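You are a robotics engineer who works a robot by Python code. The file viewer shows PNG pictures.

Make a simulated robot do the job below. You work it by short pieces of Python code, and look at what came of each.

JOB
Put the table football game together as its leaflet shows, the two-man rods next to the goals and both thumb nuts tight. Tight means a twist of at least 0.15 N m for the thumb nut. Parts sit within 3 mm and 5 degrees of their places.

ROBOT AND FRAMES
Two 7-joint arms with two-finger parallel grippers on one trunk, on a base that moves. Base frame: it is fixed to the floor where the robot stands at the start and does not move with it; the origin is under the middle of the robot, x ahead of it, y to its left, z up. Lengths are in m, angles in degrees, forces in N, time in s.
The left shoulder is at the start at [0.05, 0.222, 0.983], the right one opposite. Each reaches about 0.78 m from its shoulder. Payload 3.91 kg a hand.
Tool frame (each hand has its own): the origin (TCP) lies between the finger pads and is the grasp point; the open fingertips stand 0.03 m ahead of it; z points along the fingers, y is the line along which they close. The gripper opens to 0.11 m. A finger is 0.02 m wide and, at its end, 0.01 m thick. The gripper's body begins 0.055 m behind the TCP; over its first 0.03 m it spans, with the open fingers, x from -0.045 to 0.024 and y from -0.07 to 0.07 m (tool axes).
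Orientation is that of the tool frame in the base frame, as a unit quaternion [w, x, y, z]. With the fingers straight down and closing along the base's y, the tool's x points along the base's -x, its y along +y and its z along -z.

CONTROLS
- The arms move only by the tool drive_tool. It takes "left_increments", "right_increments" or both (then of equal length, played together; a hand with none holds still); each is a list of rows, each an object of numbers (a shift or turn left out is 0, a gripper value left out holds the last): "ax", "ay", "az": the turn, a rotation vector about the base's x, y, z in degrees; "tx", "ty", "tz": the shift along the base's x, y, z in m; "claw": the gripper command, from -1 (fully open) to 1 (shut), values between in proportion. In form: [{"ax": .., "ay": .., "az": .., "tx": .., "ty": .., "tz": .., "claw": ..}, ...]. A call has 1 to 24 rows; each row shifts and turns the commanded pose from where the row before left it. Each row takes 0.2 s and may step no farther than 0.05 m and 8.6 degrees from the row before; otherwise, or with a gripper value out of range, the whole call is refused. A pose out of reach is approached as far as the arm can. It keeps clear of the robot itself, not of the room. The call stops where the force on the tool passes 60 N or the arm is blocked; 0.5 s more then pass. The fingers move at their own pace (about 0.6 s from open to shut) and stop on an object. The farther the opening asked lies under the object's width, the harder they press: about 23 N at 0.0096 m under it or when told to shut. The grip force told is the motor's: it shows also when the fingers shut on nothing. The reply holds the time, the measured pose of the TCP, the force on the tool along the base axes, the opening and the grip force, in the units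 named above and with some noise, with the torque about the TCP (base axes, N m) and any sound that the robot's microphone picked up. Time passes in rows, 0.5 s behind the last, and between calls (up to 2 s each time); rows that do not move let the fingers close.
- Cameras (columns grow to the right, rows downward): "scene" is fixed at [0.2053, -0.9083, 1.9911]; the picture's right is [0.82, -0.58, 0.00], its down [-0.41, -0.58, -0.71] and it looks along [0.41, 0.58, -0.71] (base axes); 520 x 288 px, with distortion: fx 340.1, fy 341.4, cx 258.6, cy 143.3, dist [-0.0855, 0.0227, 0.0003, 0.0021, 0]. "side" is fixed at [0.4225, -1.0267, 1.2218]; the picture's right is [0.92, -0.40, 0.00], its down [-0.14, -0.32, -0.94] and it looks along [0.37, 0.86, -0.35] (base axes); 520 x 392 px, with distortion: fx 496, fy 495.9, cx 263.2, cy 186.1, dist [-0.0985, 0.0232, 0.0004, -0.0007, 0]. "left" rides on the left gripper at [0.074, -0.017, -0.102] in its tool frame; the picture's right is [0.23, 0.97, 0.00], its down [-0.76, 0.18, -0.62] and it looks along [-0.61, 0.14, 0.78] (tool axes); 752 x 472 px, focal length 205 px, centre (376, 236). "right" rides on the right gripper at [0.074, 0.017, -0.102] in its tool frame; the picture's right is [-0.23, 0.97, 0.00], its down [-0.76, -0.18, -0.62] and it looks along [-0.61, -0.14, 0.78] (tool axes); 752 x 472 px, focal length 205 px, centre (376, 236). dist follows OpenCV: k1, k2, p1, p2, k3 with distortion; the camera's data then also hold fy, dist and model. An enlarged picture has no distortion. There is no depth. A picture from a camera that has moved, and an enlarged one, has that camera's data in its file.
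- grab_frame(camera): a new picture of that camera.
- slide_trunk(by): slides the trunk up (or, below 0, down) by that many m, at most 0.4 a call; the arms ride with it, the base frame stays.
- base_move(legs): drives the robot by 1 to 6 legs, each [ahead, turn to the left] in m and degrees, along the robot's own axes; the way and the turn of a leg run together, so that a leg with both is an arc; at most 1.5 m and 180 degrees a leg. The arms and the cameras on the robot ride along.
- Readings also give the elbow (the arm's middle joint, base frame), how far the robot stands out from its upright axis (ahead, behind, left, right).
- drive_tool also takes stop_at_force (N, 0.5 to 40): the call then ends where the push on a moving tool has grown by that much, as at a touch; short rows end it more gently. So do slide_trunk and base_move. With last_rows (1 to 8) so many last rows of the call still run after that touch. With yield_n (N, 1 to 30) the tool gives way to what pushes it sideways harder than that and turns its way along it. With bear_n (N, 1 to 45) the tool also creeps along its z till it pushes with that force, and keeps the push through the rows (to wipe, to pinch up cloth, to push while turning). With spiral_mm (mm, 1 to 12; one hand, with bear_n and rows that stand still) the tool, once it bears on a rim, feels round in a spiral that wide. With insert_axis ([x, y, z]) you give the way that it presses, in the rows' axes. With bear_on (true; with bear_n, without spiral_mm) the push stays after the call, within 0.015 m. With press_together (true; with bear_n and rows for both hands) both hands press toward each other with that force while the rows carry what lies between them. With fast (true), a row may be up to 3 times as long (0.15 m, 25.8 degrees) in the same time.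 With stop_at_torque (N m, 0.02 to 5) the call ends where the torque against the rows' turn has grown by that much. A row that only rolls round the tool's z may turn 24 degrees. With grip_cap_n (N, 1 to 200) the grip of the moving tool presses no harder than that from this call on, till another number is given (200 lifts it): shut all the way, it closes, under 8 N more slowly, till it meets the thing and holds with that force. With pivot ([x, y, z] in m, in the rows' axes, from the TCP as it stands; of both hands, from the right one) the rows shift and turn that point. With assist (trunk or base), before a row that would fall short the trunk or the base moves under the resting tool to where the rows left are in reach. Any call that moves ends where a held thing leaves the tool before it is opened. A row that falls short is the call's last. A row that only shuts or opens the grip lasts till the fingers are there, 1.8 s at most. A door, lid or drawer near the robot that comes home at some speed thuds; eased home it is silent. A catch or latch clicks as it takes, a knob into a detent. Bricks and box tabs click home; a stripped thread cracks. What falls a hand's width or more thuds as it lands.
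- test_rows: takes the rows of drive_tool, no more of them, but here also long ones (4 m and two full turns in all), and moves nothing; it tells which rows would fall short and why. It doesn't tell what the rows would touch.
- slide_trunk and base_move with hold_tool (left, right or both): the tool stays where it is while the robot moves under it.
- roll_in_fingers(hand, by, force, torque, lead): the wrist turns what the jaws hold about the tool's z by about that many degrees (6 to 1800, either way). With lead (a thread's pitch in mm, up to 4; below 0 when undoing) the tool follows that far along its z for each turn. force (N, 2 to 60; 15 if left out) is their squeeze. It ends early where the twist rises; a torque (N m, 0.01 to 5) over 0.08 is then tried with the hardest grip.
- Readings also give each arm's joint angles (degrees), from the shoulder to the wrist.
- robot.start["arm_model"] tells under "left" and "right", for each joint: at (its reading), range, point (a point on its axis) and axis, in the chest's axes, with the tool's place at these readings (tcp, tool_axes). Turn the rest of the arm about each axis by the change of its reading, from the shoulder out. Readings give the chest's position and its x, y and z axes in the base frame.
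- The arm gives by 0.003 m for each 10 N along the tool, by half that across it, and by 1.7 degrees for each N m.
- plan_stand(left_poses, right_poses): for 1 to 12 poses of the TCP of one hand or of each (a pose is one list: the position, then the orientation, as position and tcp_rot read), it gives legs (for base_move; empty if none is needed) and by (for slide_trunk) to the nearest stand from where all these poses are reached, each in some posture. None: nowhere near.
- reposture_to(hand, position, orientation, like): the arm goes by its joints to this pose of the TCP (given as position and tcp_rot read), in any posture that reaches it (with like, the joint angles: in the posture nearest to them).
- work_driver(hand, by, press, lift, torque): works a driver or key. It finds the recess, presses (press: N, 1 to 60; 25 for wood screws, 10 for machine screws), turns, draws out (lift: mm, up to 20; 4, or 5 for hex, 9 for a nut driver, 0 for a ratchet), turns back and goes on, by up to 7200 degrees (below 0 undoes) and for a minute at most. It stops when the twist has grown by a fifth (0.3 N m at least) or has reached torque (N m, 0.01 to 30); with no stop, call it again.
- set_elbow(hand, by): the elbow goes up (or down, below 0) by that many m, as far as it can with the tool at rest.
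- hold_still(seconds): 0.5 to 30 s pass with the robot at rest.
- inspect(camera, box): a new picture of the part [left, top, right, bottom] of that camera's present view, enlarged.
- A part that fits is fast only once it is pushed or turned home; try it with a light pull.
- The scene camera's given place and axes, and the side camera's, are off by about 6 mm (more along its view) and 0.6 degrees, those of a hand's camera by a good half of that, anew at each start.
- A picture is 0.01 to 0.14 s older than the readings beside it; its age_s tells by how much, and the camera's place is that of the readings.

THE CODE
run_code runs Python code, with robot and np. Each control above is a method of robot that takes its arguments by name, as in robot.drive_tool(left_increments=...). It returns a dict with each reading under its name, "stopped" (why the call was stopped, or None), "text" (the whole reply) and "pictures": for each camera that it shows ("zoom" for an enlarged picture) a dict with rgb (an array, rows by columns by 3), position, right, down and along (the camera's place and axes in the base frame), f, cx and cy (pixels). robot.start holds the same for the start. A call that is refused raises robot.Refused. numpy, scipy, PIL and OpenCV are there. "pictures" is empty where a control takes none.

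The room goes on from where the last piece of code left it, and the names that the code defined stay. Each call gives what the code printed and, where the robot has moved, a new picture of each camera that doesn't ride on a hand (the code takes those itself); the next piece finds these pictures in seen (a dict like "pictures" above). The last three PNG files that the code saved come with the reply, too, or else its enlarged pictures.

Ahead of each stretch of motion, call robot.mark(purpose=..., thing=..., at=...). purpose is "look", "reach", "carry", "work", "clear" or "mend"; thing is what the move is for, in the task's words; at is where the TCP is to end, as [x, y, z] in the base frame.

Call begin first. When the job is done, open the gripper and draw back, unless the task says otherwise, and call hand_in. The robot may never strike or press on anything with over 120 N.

Request:
begin()

```text
The code runs in /workdir/runs/start0.
t: 0.0
left_position: [0.3657, 0.1714, 1.0644]
left_tcp_rot: [0.0, 0.0, 1.0, 0.001]
left_contact_force: [-0.1, 0.2, 0.3]
left_moment: [0.0, 0.02, 0.0]
left_gripper_width: 0.1101
left_gripper_force: 0.0
left_joint angles: [124.7, 40.1, -81.8, 96.7, -57.4, 115.2, -113.9]
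left_elbow: [0.2478, 0.3987, 1.1233]
right_position: [0.304, -0.154, 1.0117]
right_tcp_rot: [0.0, 0.0, 1.0, 0.0]
right_contact_force: [0.6, 0.1, 0.1]
right_moment: [-0.01, -0.01, -0.03]
right_gripper_width: 0.1099
right_gripper_force: 0.0
right_joint angles: [109.6, 41.9, -65.1, 116.4, -57.2, 115.2, -94.7]
right_elbow: [0.2674, -0.4079, 1.0673]
trunk travel left (down, up): [-0.225, 0.257]
robot x, y, heading: [0.0028, 0.0038, 0.1]
stands out: [0.41, 0.293, 0.464, 0.476]
chest position: [-0.0001, 0.0001, 0.9828]
chest axes: [[1.0, 0.0, 0.0], [0.0, 1.0, 0.0], [0.0, 0.0, 1.0]]
at 0 s; pictures: scene, side
```

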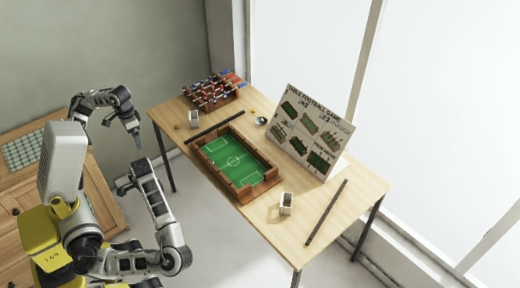

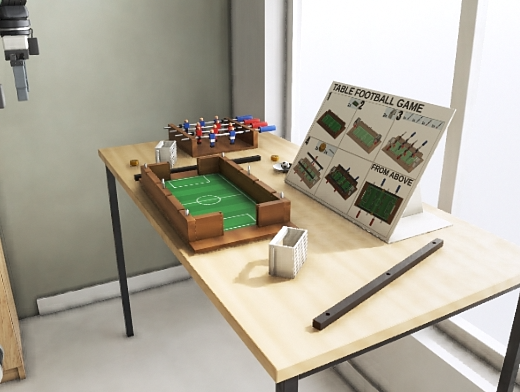

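```python
from PIL import Image
import cv2
print(robot.start.keys())
for k,v in robot.start['pictures'].items(): print(k, {a:b for a,b in v.items() if a!='rgb'})
def save(p,name,scale=1):
    im=Image.fromarray(p['rgb'] if isinstance(p,dict) else p)
    if scale!=1: im=im.resize((int(im.width*scale),int(im.height*scale)),Image.LANCZOS)
    im.save(name)
r=robot.inspect(camera='side',box=[280,75,460,245])
p=r['pictures']['zoom']; print(p['rgb'].shape, {a:b for a,b in p.items() if a!='rgb'})
save(p,'a.png')
r=robot.inspect(camera='scene',box=[260,78,360,188])
save(r['pictures']['zoom'],'b.png')
```

```text
dict_keys(['stopped', 'text', 't', 'left_position', 'left_tcp_rot', 'left_contact_force', 'left_moment', 'left_gripper_width', 'left_gripper_force', 'left_joint angles', 'left_elbow', 'right_position', 'right_tcp_rot', 'right_contact_force', 'right_moment', 'right_gripper_width', 'right_gripper_force', 'right_joint angles', 'right_elbow', 'trunk travel left (down, up)', 'robot x, y, heading', 'stands out', 'chest position', 'chest axes', 'pictures', 'arm_model'])
scene {'position': array([ 0.2053, -0.9083,  1.9911]), 'right': array([ 0.8169, -0.5768,  0.    ]), 'down': array([-0.4073, -0.5768, -0.7081]), 'along': array([ 0.4085,  0.5784, -0.7061]), 'f': 340.1, 'cx': 258.6, 'cy': 143.3, 'fy': 341.4, 'dist': array([-0.0855,  0.0227,  0.0003,  0.0021,  0.    ]), 'model': 'radial', 'age_s': 0.031}
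right {'position': array([ 0.2312, -0.1367,  1.1146]), 'right': array([ 2.279e-01,  9.736e-01, -6.000e-04]), 'down': array([ 0.7611, -0.1777,  0.6238]), 'along': array([ 0.6073, -0.1426, -0.7816]), 'f': 205.4, 'cx': 376.0, 'cy': 236.0, 'age_s': 0.018}
left {'position': array([0.2899, 0.1551, 1.1675]), 'right': array([-2.279e-01,  9.736e-01, -2.000e-04]), 'down': array([0.7603, 0.1781, 0.6247]), 'along': array([ 0.6083,  0.1422, -0.7809]), 'f': 205.4, 'cx': 376.0, 'cy': 236.0, 'age_s': 0.025}
side {'position': array([ 0.4225, -1.0267,  1.2218]), 'right': array([ 0.9168, -0.3995,  0.    ]), 'down': array([-0.1382, -0.3172, -0.9382]), 'along': array([ 0.3748,  0.8601, -0.346 ]), 'f': 496.0, 'cx': 263.2, 'cy': 186.1, 'fy': 495.9, 'dist': array([-0.0985,  0.0232,  0.0004, -0.0007,  0.    ]), 'model': 'radial', 'age_s': 0.031}
(392, 520, 3) {'position': array([ 0.4225, -1.0267,  1.2218]), 'right': array([ 0.9168, -0.3995,  0.    ]), 'down': array([-0.1382, -0.3172, -0.9382]), 'along': array([ 0.3748,  0.8601, -0.346 ]), 'f': 1119.6, 'cx': 14.0, 'cy': 256.2, 'age_s': 0.031}
at 0 s; pictures: a.png, b.png
```

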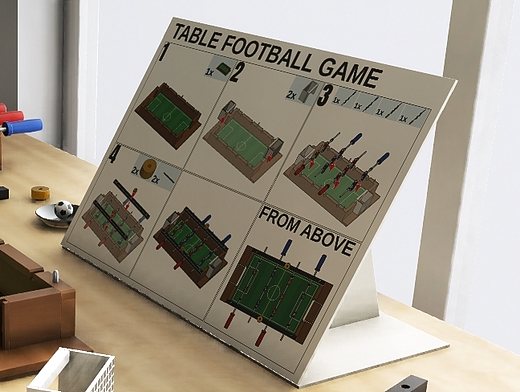

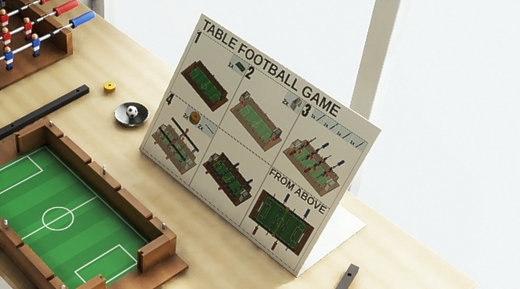

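```python
def zoom(cam,box,name=None,scale=2):
    p=robot.inspect(camera=cam,box=list(box))['pictures']['zoom']
    if name: save(p,name,scale)
    return p
zoom('side',[315,90,395,150],'a.png')
zoom('side',[370,105,450,175],'b.png')
zoom('side',[290,135,370,205],'c.png')
```

```text
at 0 s; pictures: a.png, b.png, c.png
```

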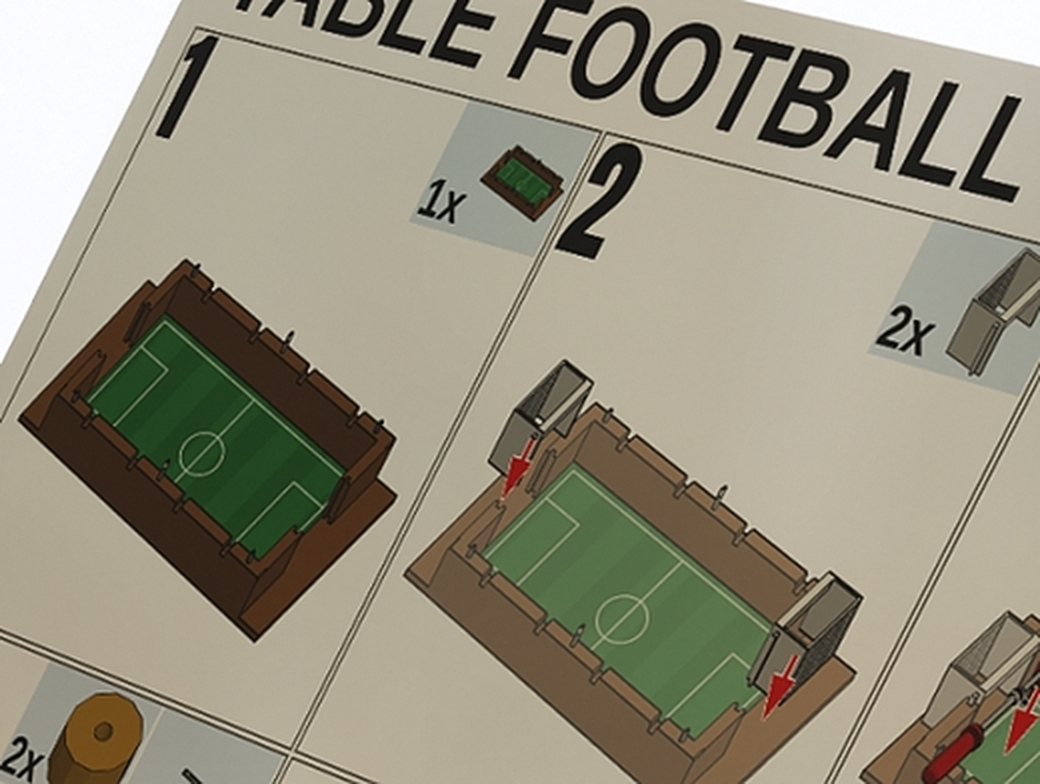

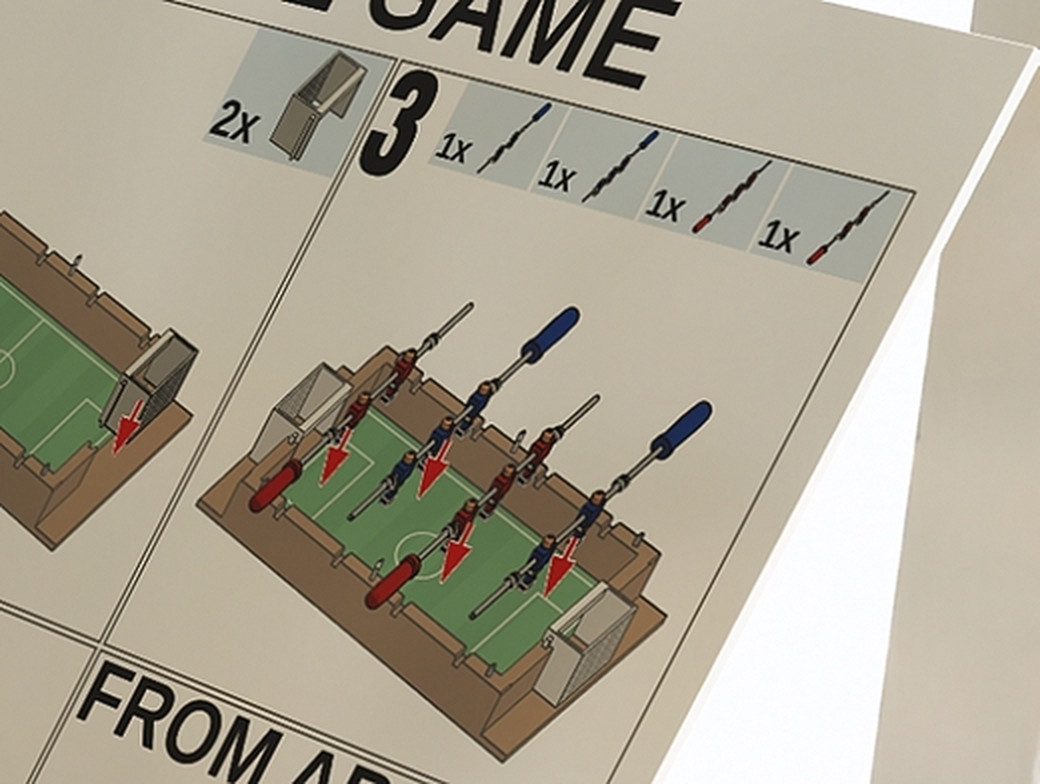

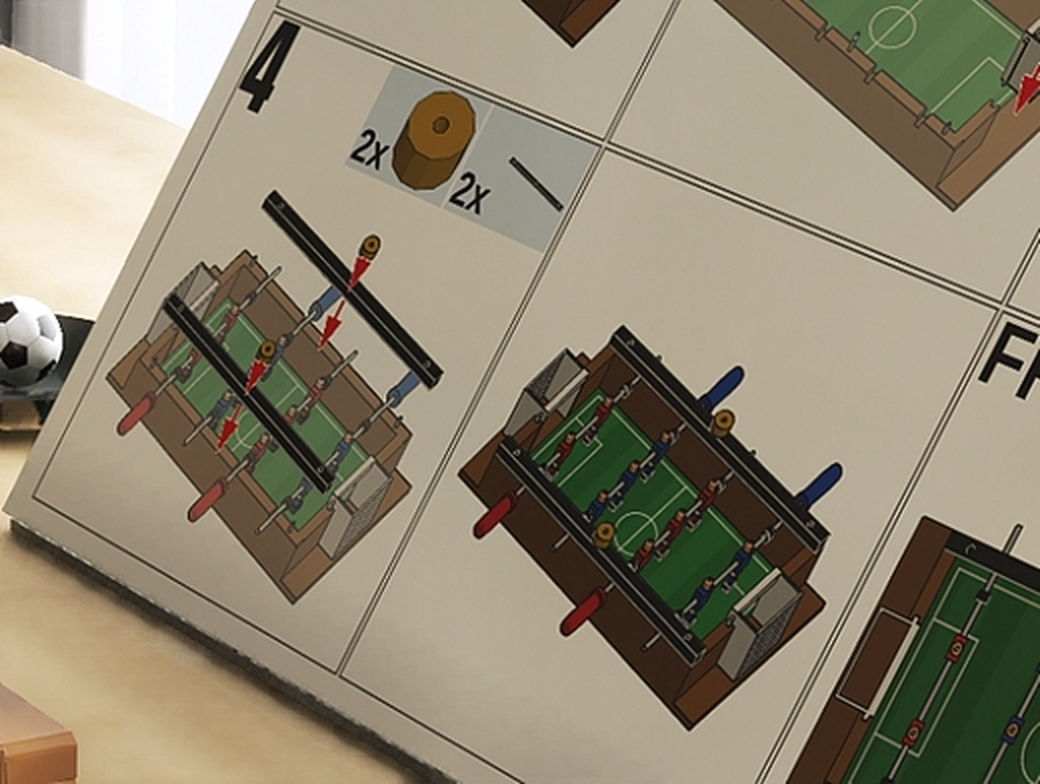

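```python
zoom('side',[345,160,425,230],'a.png')
zoom('side',[150,105,290,175],'b.png')
zoom('side',[130,145,310,285],'c.png')
```

```text
at 0 s; pictures: a.png, b.png, c.png
```

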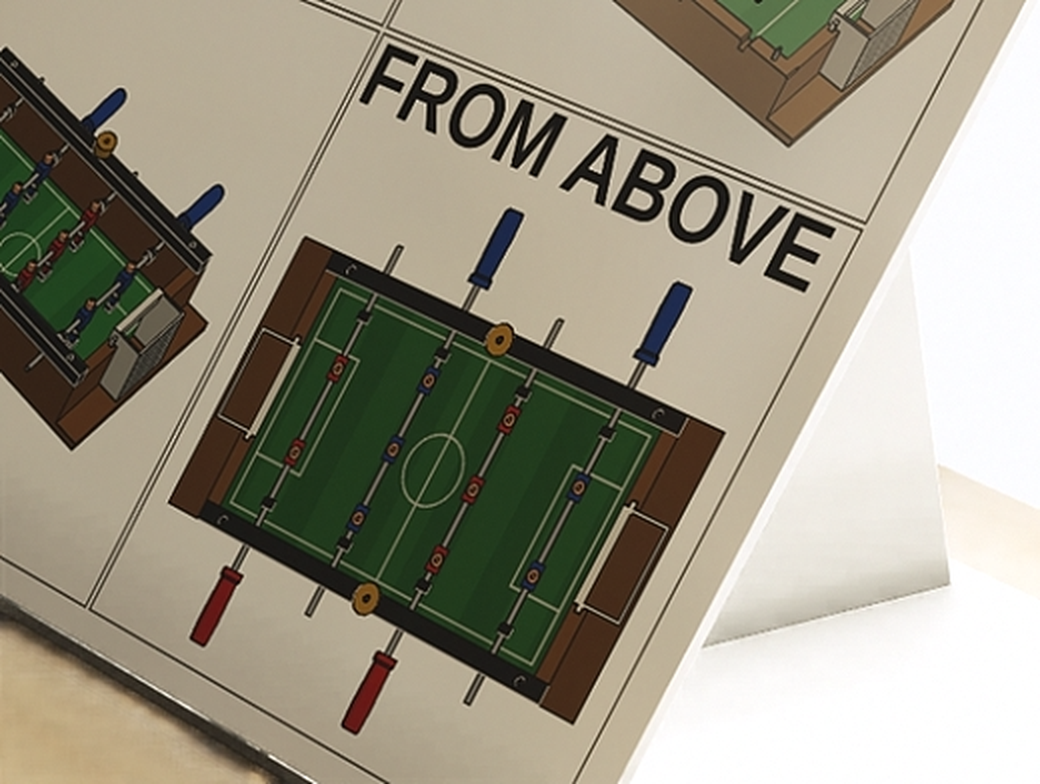

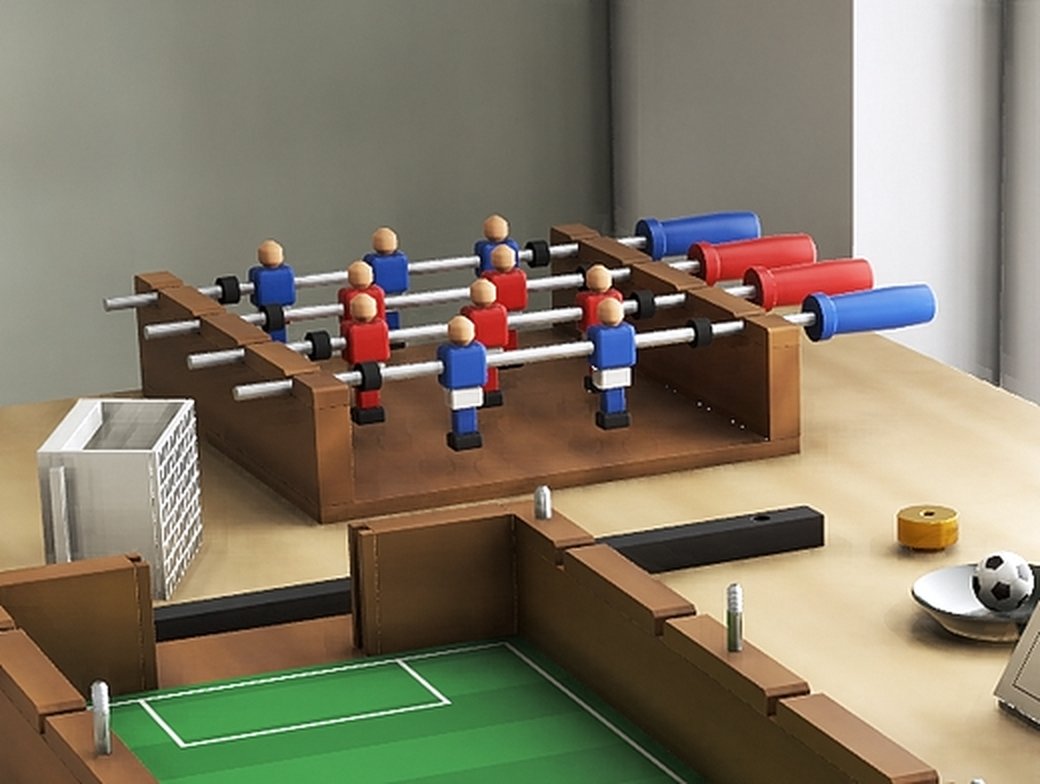

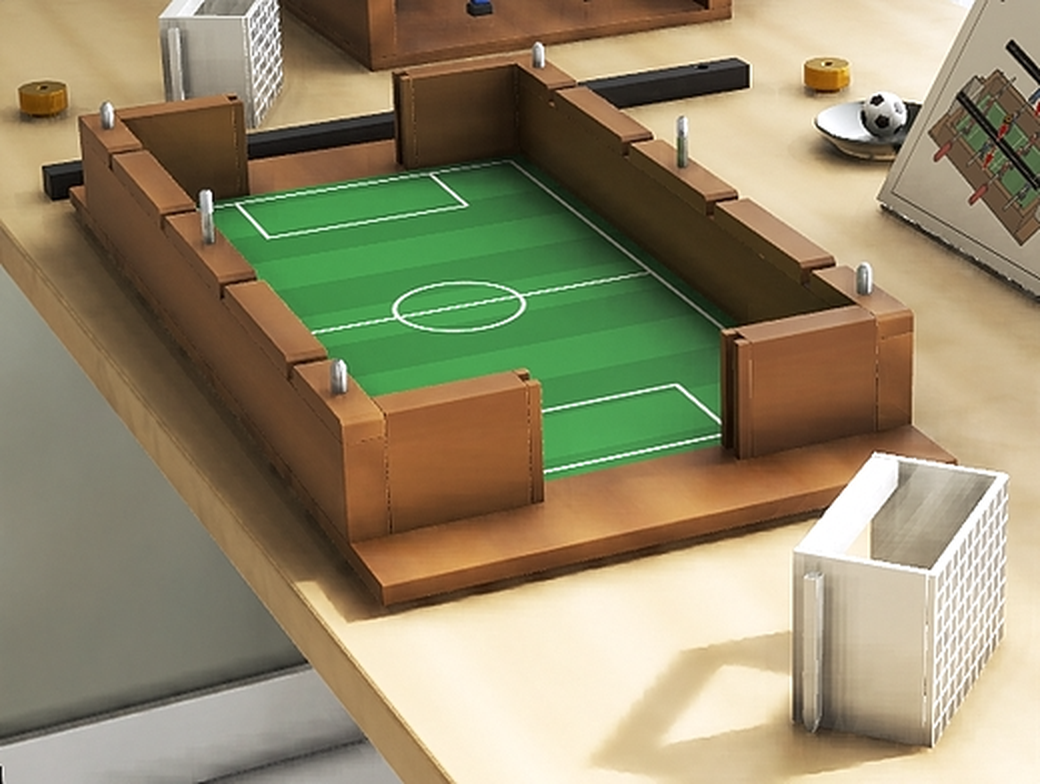

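```python
zoom('scene',[170,65,260,120],'a.png')
zoom('scene',[165,100,275,160],'b.png')
zoom('scene',[185,120,315,220],'c.png')
```

```text
at 0 s; pictures: a.png, b.png, c.png
```

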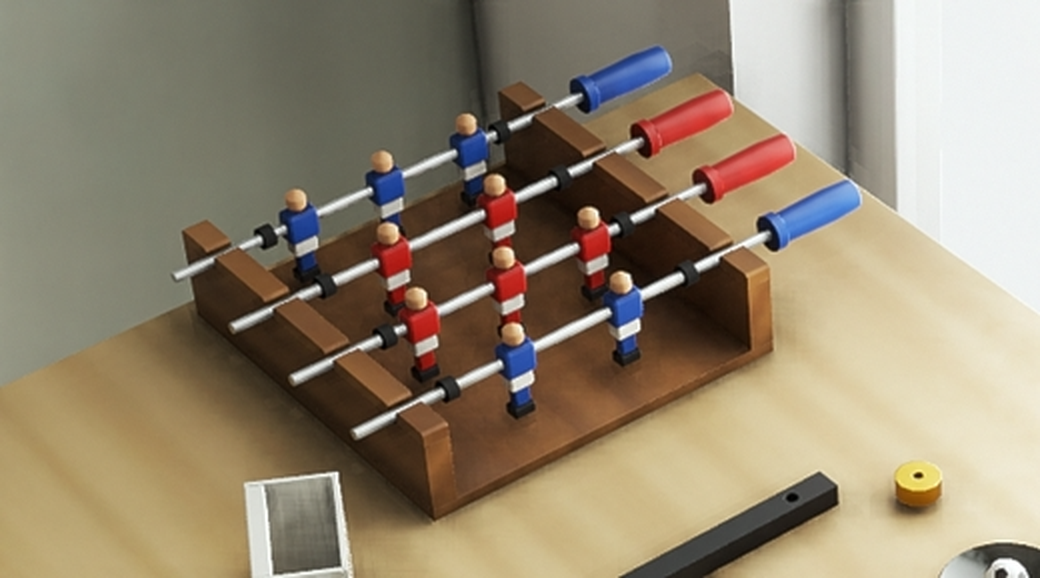

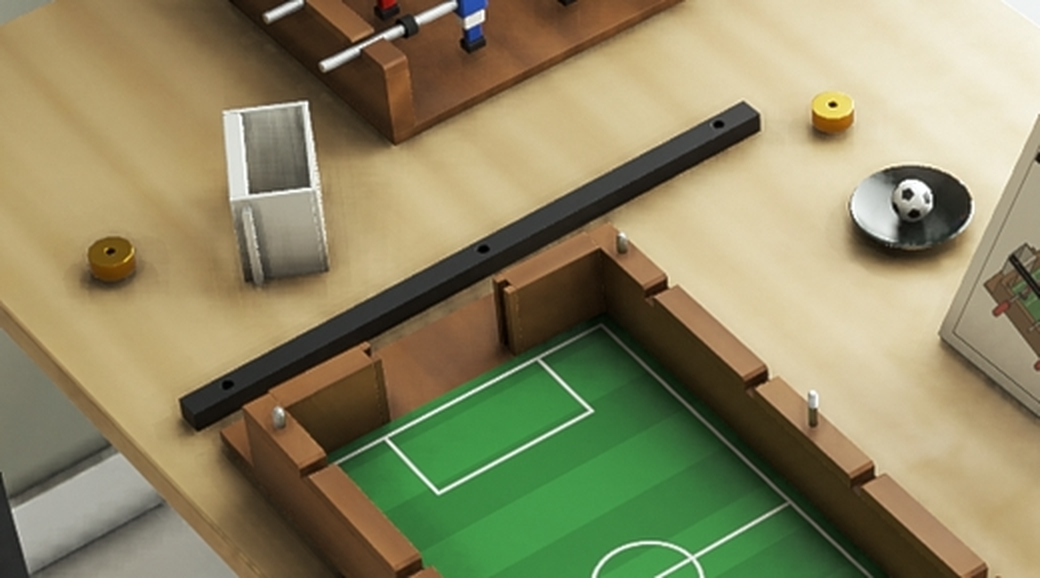

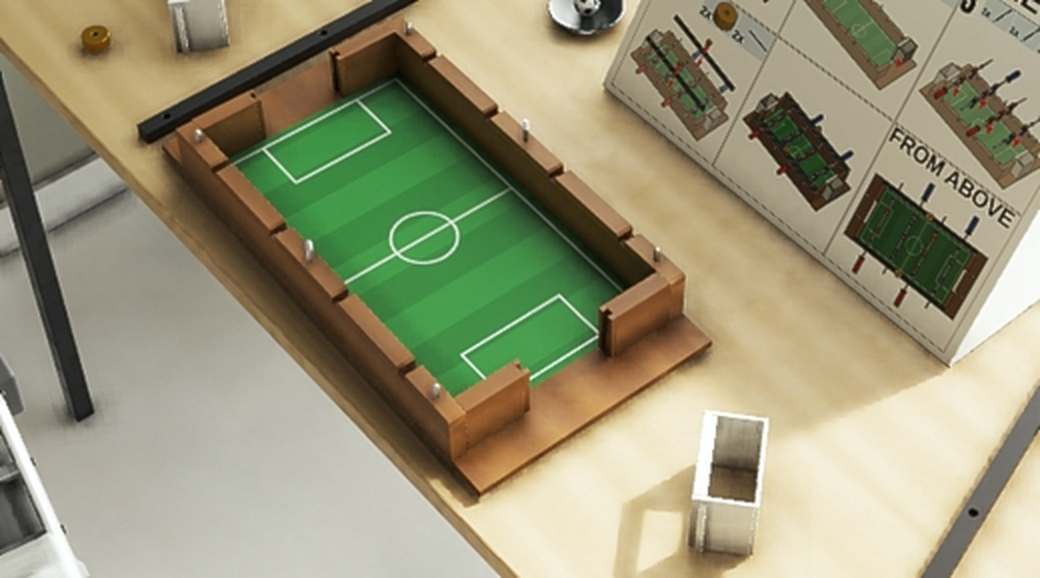

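```python
pl=robot.grab_frame(camera='left')['pictures']['left']; save(pl,'a.png',1.5)
pr=robot.grab_frame(camera='right')['pictures']['right']; save(pr,'b.png',1.5)
zoom('scene',[265,165,365,255],'c.png')
print(robot.start['arm_model'])
```

```text
{'left': {'at': [124.66, 40.08, -81.78, 96.74, -57.42, 115.16, -113.86], 'range': [[-66.0, 170.0], [-23.0, 147.0], [-147.0, 147.0], [2.0, 144.0], [-164.0, 164.0], [-115.0, 115.0], [-172.0, 172.0]], 'point': [[0.05, 0.1578, 0.0], [0.05, 0.2222, 0.0], [0.1062, 0.2797, 0.0389], [0.2462, 0.3987, 0.1391], [0.2934, 0.3334, 0.1881], [0.3651, 0.1713, 0.2714], [0.3652, 0.1714, 0.2164]], 'axis': [[0.0, -1.0, 0.0], [-0.5687, 0.0, 0.8225], [-0.6294, -0.6438, -0.4352], [0.6386, -0.1094, -0.7617], [-0.3659, 0.8276, -0.4256], [0.9143, 0.4049, 0.0014], [-0.0015, -0.0001, 1.0]], 'slides': [False, False, False, False, False, False, False], 'tcp': [0.3654, 0.1714, 0.0814], 'tool_axes': [[-1.0, -0.0004, -0.0015], [-0.0004, 1.0, 0.0001], [0.0015, 0.0001, -1.0]]}, 'right': {'at': [109.58, 41.93, -65.15, 116.41, -57.24, 115.16, -94.68], 'range': [[-66.0, 170.0], [-23.0, 147.0], [-147.0, 147.0], [2.0, 144.0], [-164.0, 164.0], [-115.0, 115.0], [-172.0, 172.0]], 'point': [[0.05, -0.1578, 0.0], [0.05, -0.2222, 0.0], [0.1126, -0.2819, 0.0223], [0.2672, -0.4076, 0.0862], [0.2904, -0.3305, 0.1352], [0.3048, -0.1538, 0.2186], [0.3048, -0.1538, 0.1636]], 'axis': [[0.0, -1.0, 0.0], [0.3351, 0.0, -0.9422], [0.7009, -0.6682, 0.2493], [-0.5687, -0.3126, 0.7608], [0.0737, 0.9018, 0.4257], [-0.9967, 0.0816, -0.0002], [0.0002, 0.0006, -1.0]], 'slides': [False, False, False, False, False, False, False], 'tcp': [0.3049, -0.1537, 0.0286], 'tool_axes': [[-1.0, 0.0, -0.0002], [0.0, 1.0, 0.0006], [0.0002, 0.0006, -1.0]]}}
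at 0 s; pictures: a.png, b.png, c.png
```

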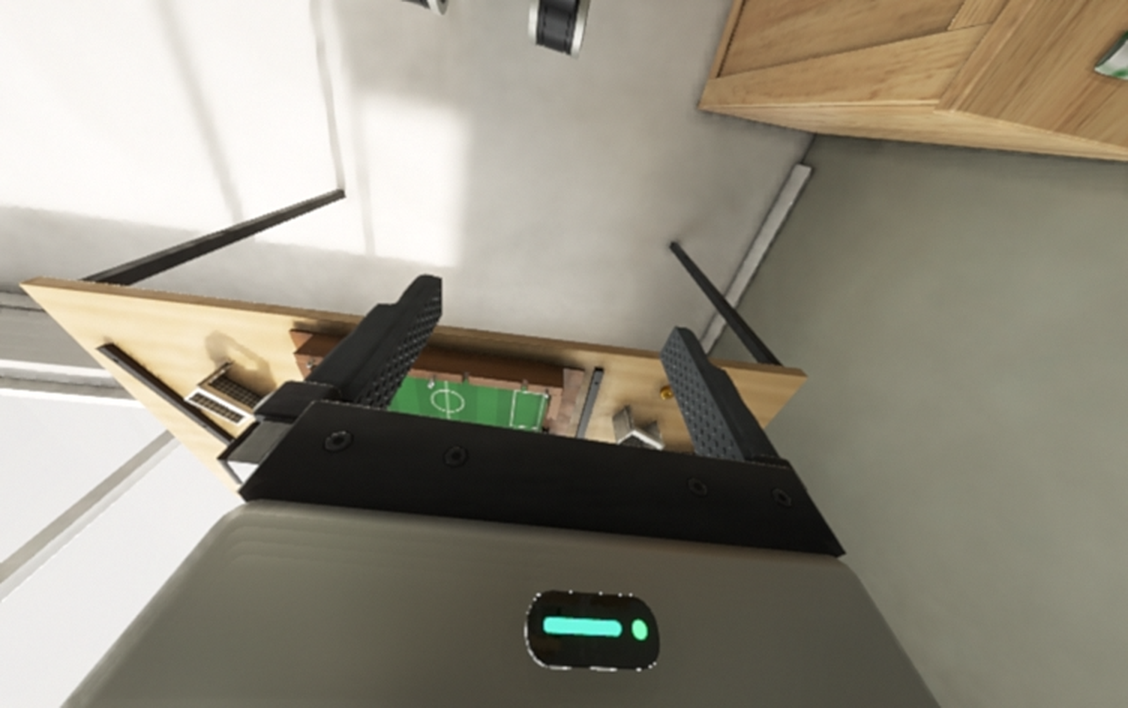

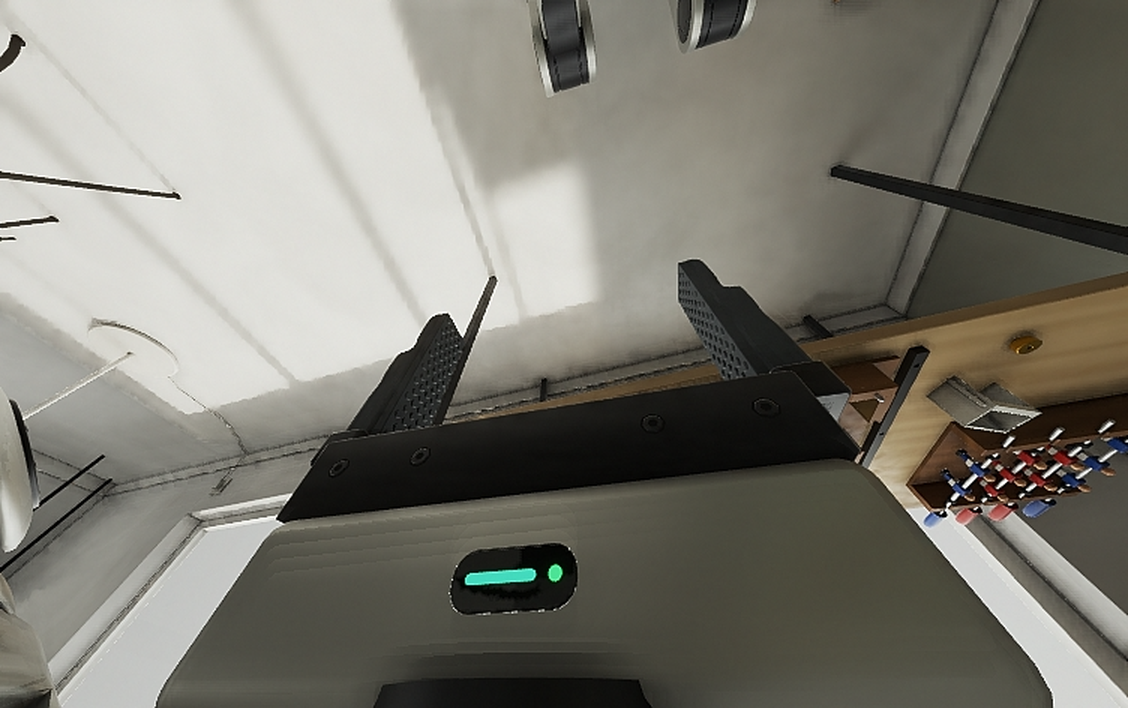

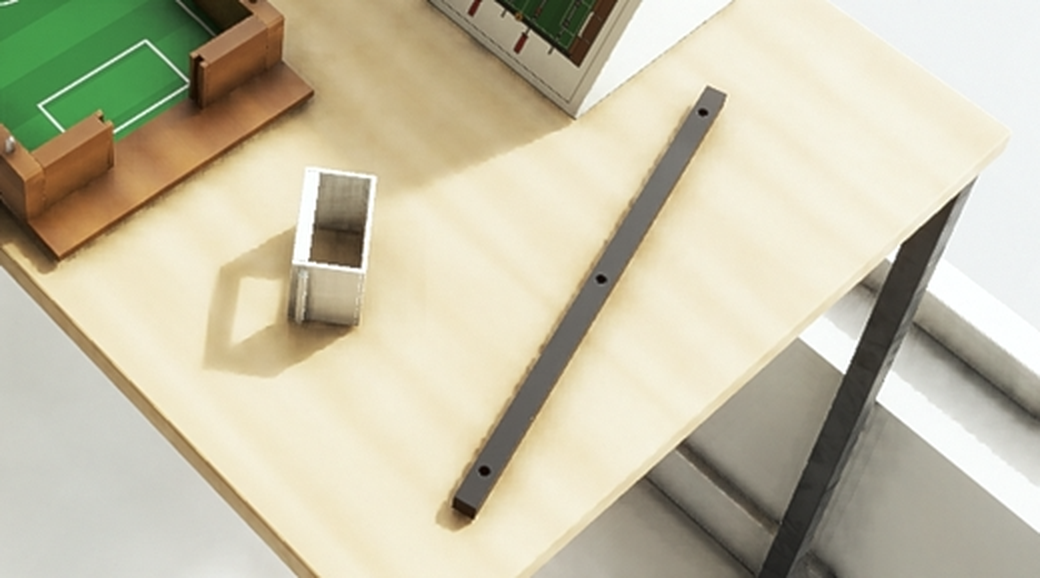

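```python
from scipy.spatial.transform import Rotation as Rot
from scipy.optimize import least_squares
from PIL import ImageDraw
np.set_printoptions(precision=4,suppress=True,linewidth=160)
def camR(p): return np.array([p['right'],p['down'],p['along']],float)
def ray(p,u,v):
    d=camR(p).T@np.array([(u-p['cx'])/p['f'],(v-p['cy'])/p.get('fy',p['f']),1.0]); return np.array(p['position'],float),d/np.linalg.norm(d)
def proj(p,X):
    X=np.atleast_2d(np.array(X,float)); c=(X-np.array(p['position']))@camR(p).T
    return np.stack([p['cx']+p['f']*c[:,0]/c[:,2],p['cy']+p.get('fy',p['f'])*c[:,1]/c[:,2]],1)
def onz(p,u,v,z):
    o,d=ray(p,u,v); return o+d*(z-o[2])/d[2]
def tri(*obs):
    A=np.zeros((3,3));b=np.zeros(3);rs=[ray(*o) for o in obs]
    for o,d in rs:
        M=np.eye(3)-np.outer(d,d);A+=M;b+=M@o
    X=np.linalg.solve(A,b)
    return X,[round(float(np.linalg.norm(np.cross(X-o,d)))*1000,1) for o,d in rs]
def mosaic(cam,box,k=6):
    base=robot.grab_frame(camera=cam)['pictures'][cam]
    H,W=base['rgb'].shape[:2]
    tw,th=W/k,H/k
    F=base['f']*k
    x0,y0,x1,y1=box
    m=20
    cx=(base['cx']-x0+m)*k; cy=(base['cy']-y0+m)*k
    OW,OH=int((x1-x0+2*m)*k),int((y1-y0+2*m)*k)
    acc=np.zeros((OH,OW,3),np.float32);wt=np.zeros((OH,OW),np.float32)
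    nx=max(1,int(np.ceil((x1-x0-tw)/(tw*0.85)))+1);ny=max(1,int(np.ceil((y1-y0-th)/(th*0.85)))+1)
    for ax in np.linspace(x0,max(x0,x1-tw),nx):
        for ay in np.linspace(y0,max(y0,y1-th),ny):
            z=robot.inspect(camera=cam,box=[float(ax),float(ay),float(min(W,ax+tw)),float(min(H,ay+th))])['pictures']['zoom']
            s=F/z['f']
            M=np.array([[s,0,cx-s*z['cx']],[0,s,cy-s*z['cy']]])
            h,w=z['rgb'].shape[:2]
            ww=np.outer(np.minimum(np.arange(h),np.arange(h)[::-1]).clip(0,20)+.01,np.minimum(np.arange(w),np.arange(w)[::-1]).clip(0,20)+.01).astype(np.float32)
            im=cv2.warpAffine(z['rgb'].astype(np.float32),M,(OW,OH),flags=cv2.INTER_CUBIC,borderMode=cv2.BORDER_REPLICATE)
            w2=cv2.warpAffine(ww,M,(OW,OH))
            acc+=im*w2[...,None];wt+=w2
    rgb=(acc/np.maximum(wt,1e-6)[...,None]).clip(0,255).astype(np.uint8)
    return dict(rgb=rgb,position=np.array(z['position']),right=np.array(z['right']),down=np.array(z['down']),along=np.array(z['along']),f=F,cx=cx,cy=cy)
def crop(p,box,name,scale=None,pts=None,step=None,lines=None,gamma=1):
    x0,y0,x1,y1=[int(round(a)) for a in box]
    if scale is None: scale=min(1100/(x1-x0),900/(y1-y0))
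    rgb=p['rgb']
    if gamma!=1: rgb=(255*(rgb/255.)**gamma).astype(np.uint8)
    im=Image.fromarray(rgb).crop((x0,y0,x1,y1)).resize((int((x1-x0)*scale),int((y1-y0)*scale)),Image.BICUBIC)
    d=ImageDraw.Draw(im)
    T=lambda u,v:((u+0.5-x0)*scale,(v+0.5-y0)*scale)
    if step is None: step=[s for s in (5,10,20,50,100,200,500) if s*scale>=50][0]
    for u in range((x0//step+1)*step,x1,step):
        X=T(u,0)[0]; d.line([X,0,X,8],fill=(255,0,255)); d.text((X+2,8),str(u),fill=(255,0,255))
        for v in range((y0//step+1)*step,y1,step):
            Y=T(0,v)[1]; d.point([(X,Y),(X+1,Y),(X,Y+1),(X-1,Y),(X,Y-1)],fill=(255,0,255))
    for v in range((y0//step+1)*step,y1,step):
        Y=T(0,v)[1]; d.line([0,Y,8,Y],fill=(255,0,255)); d.text((10,Y-5),str(v),fill=(255,0,255))
    if pts is not None:
        for u,v in proj(p,pts):
            X,Y=T(u,v); d.line([X-5,Y,X+5,Y],fill=(0,255,255)); d.line([X,Y-5,X,Y+5],fill=(0,255,255))
    if lines is not None:
        for L in lines:
            q=proj(p,L); d.line([T(*a) for a in q],fill=(0,255,255))
    if name: im.save(name)
    return im
SC=mosaic('scene',[140,60,400,280]); SD=mosaic('side',[90,70,520,392])
print(SC['rgb'].shape,SD['rgb'].shape)
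crop(SC,[0,0,SC['rgb'].shape[1],SC['rgb'].shape[0]],'a.png')
crop(SD,[0,0,SD['rgb'].shape[1],SD['rgb'].shape[0]],'b.png')
```

```text
(1560, 1800, 3) (2172, 2820, 3)
at 0 s; pictures: a.png, b.png
```

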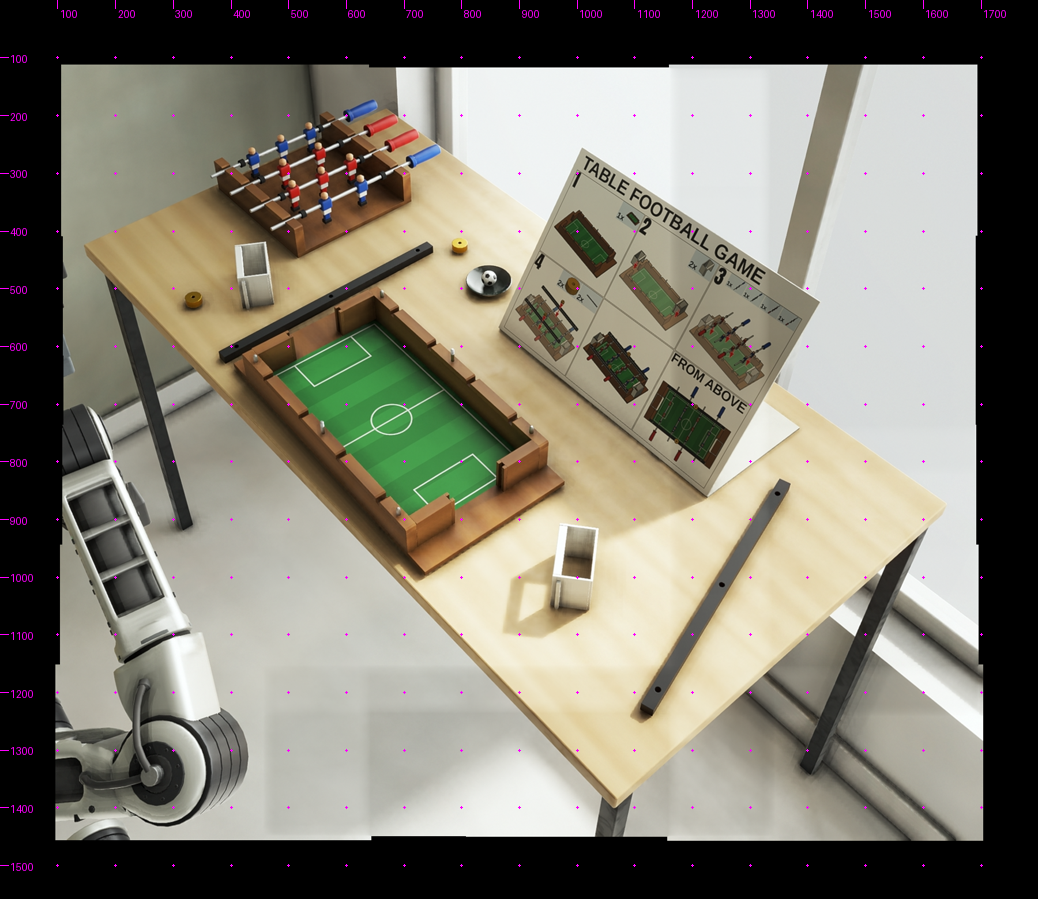

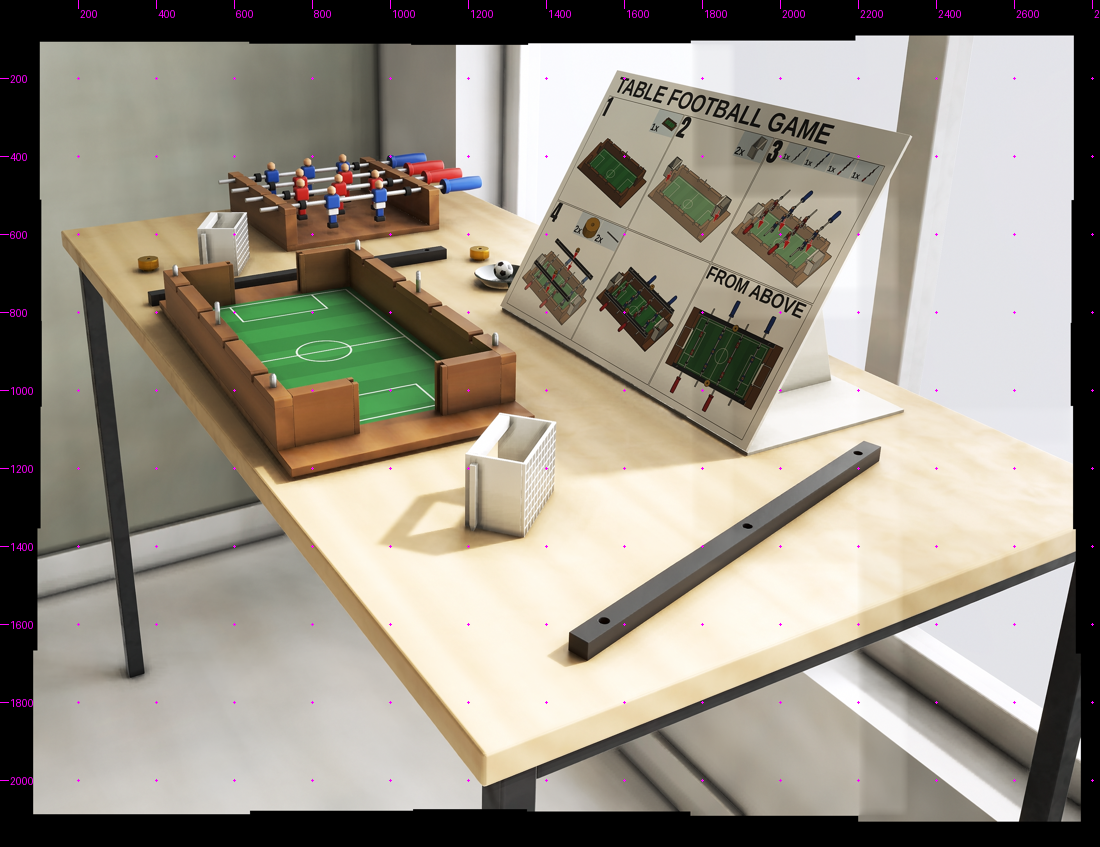

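```python
crop(SC,[360,470,720,770],'a.png',step=20)
crop(SC,[640,720,1060,1080],'b.png',step=20)
crop(SD,[340,520,1000,900],'c.png',step=50)
```

```text
at 0 s; pictures: a.png, b.png, c.png
```

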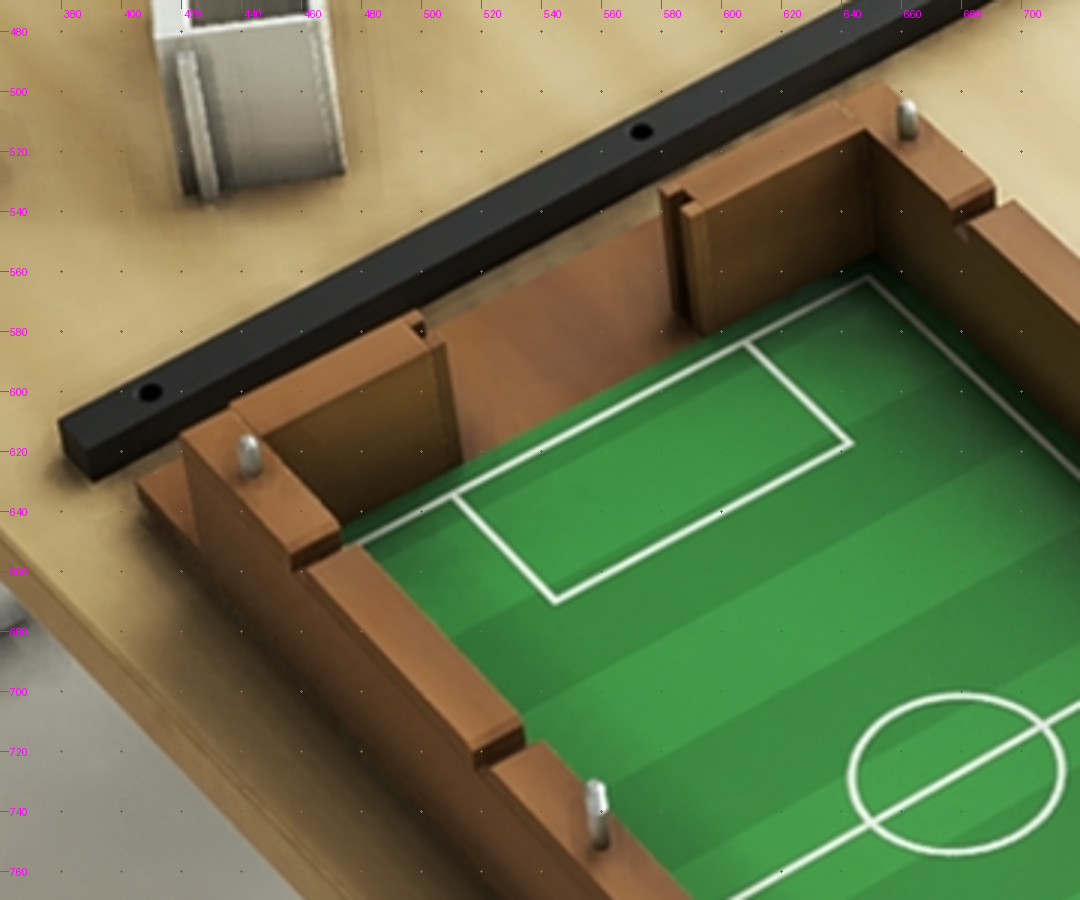

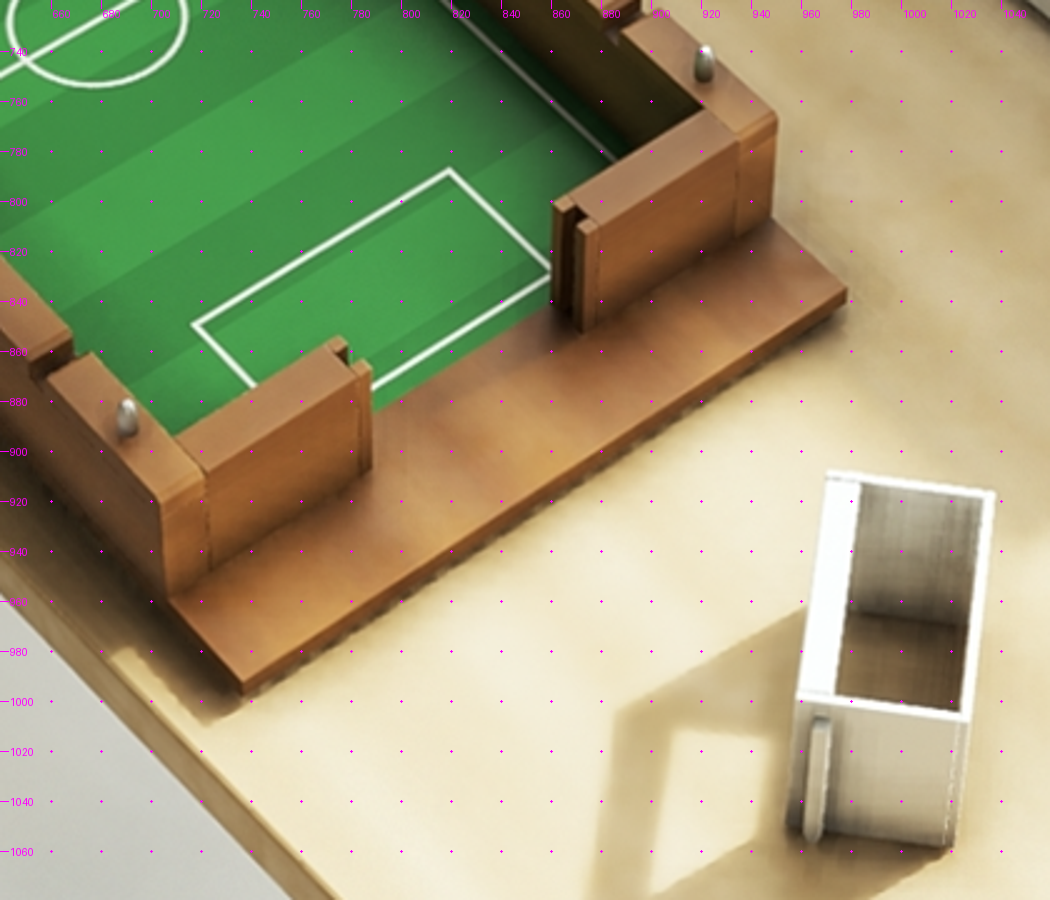

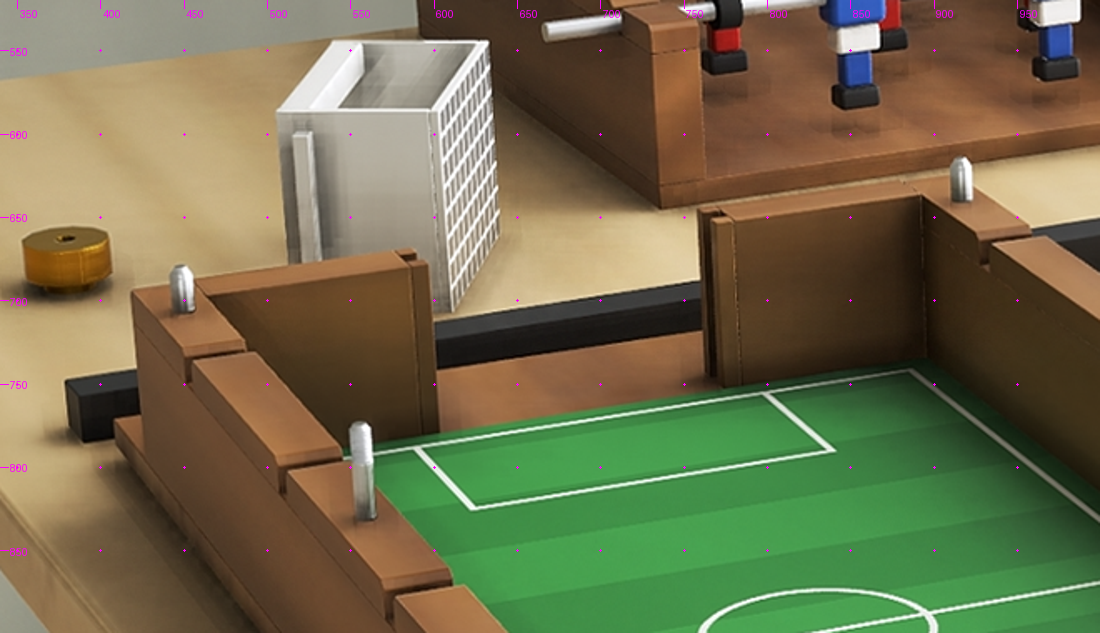

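```python
crop(SD,[640,820,1100,1240],'a.png',step=20)
crop(SD,[1040,660,1460,1100],'b.png',step=20)
crop(SD,[1100,1030,1500,1400],'c.png',step=20)
```

```text
at 0 s; pictures: a.png, b.png, c.png
```

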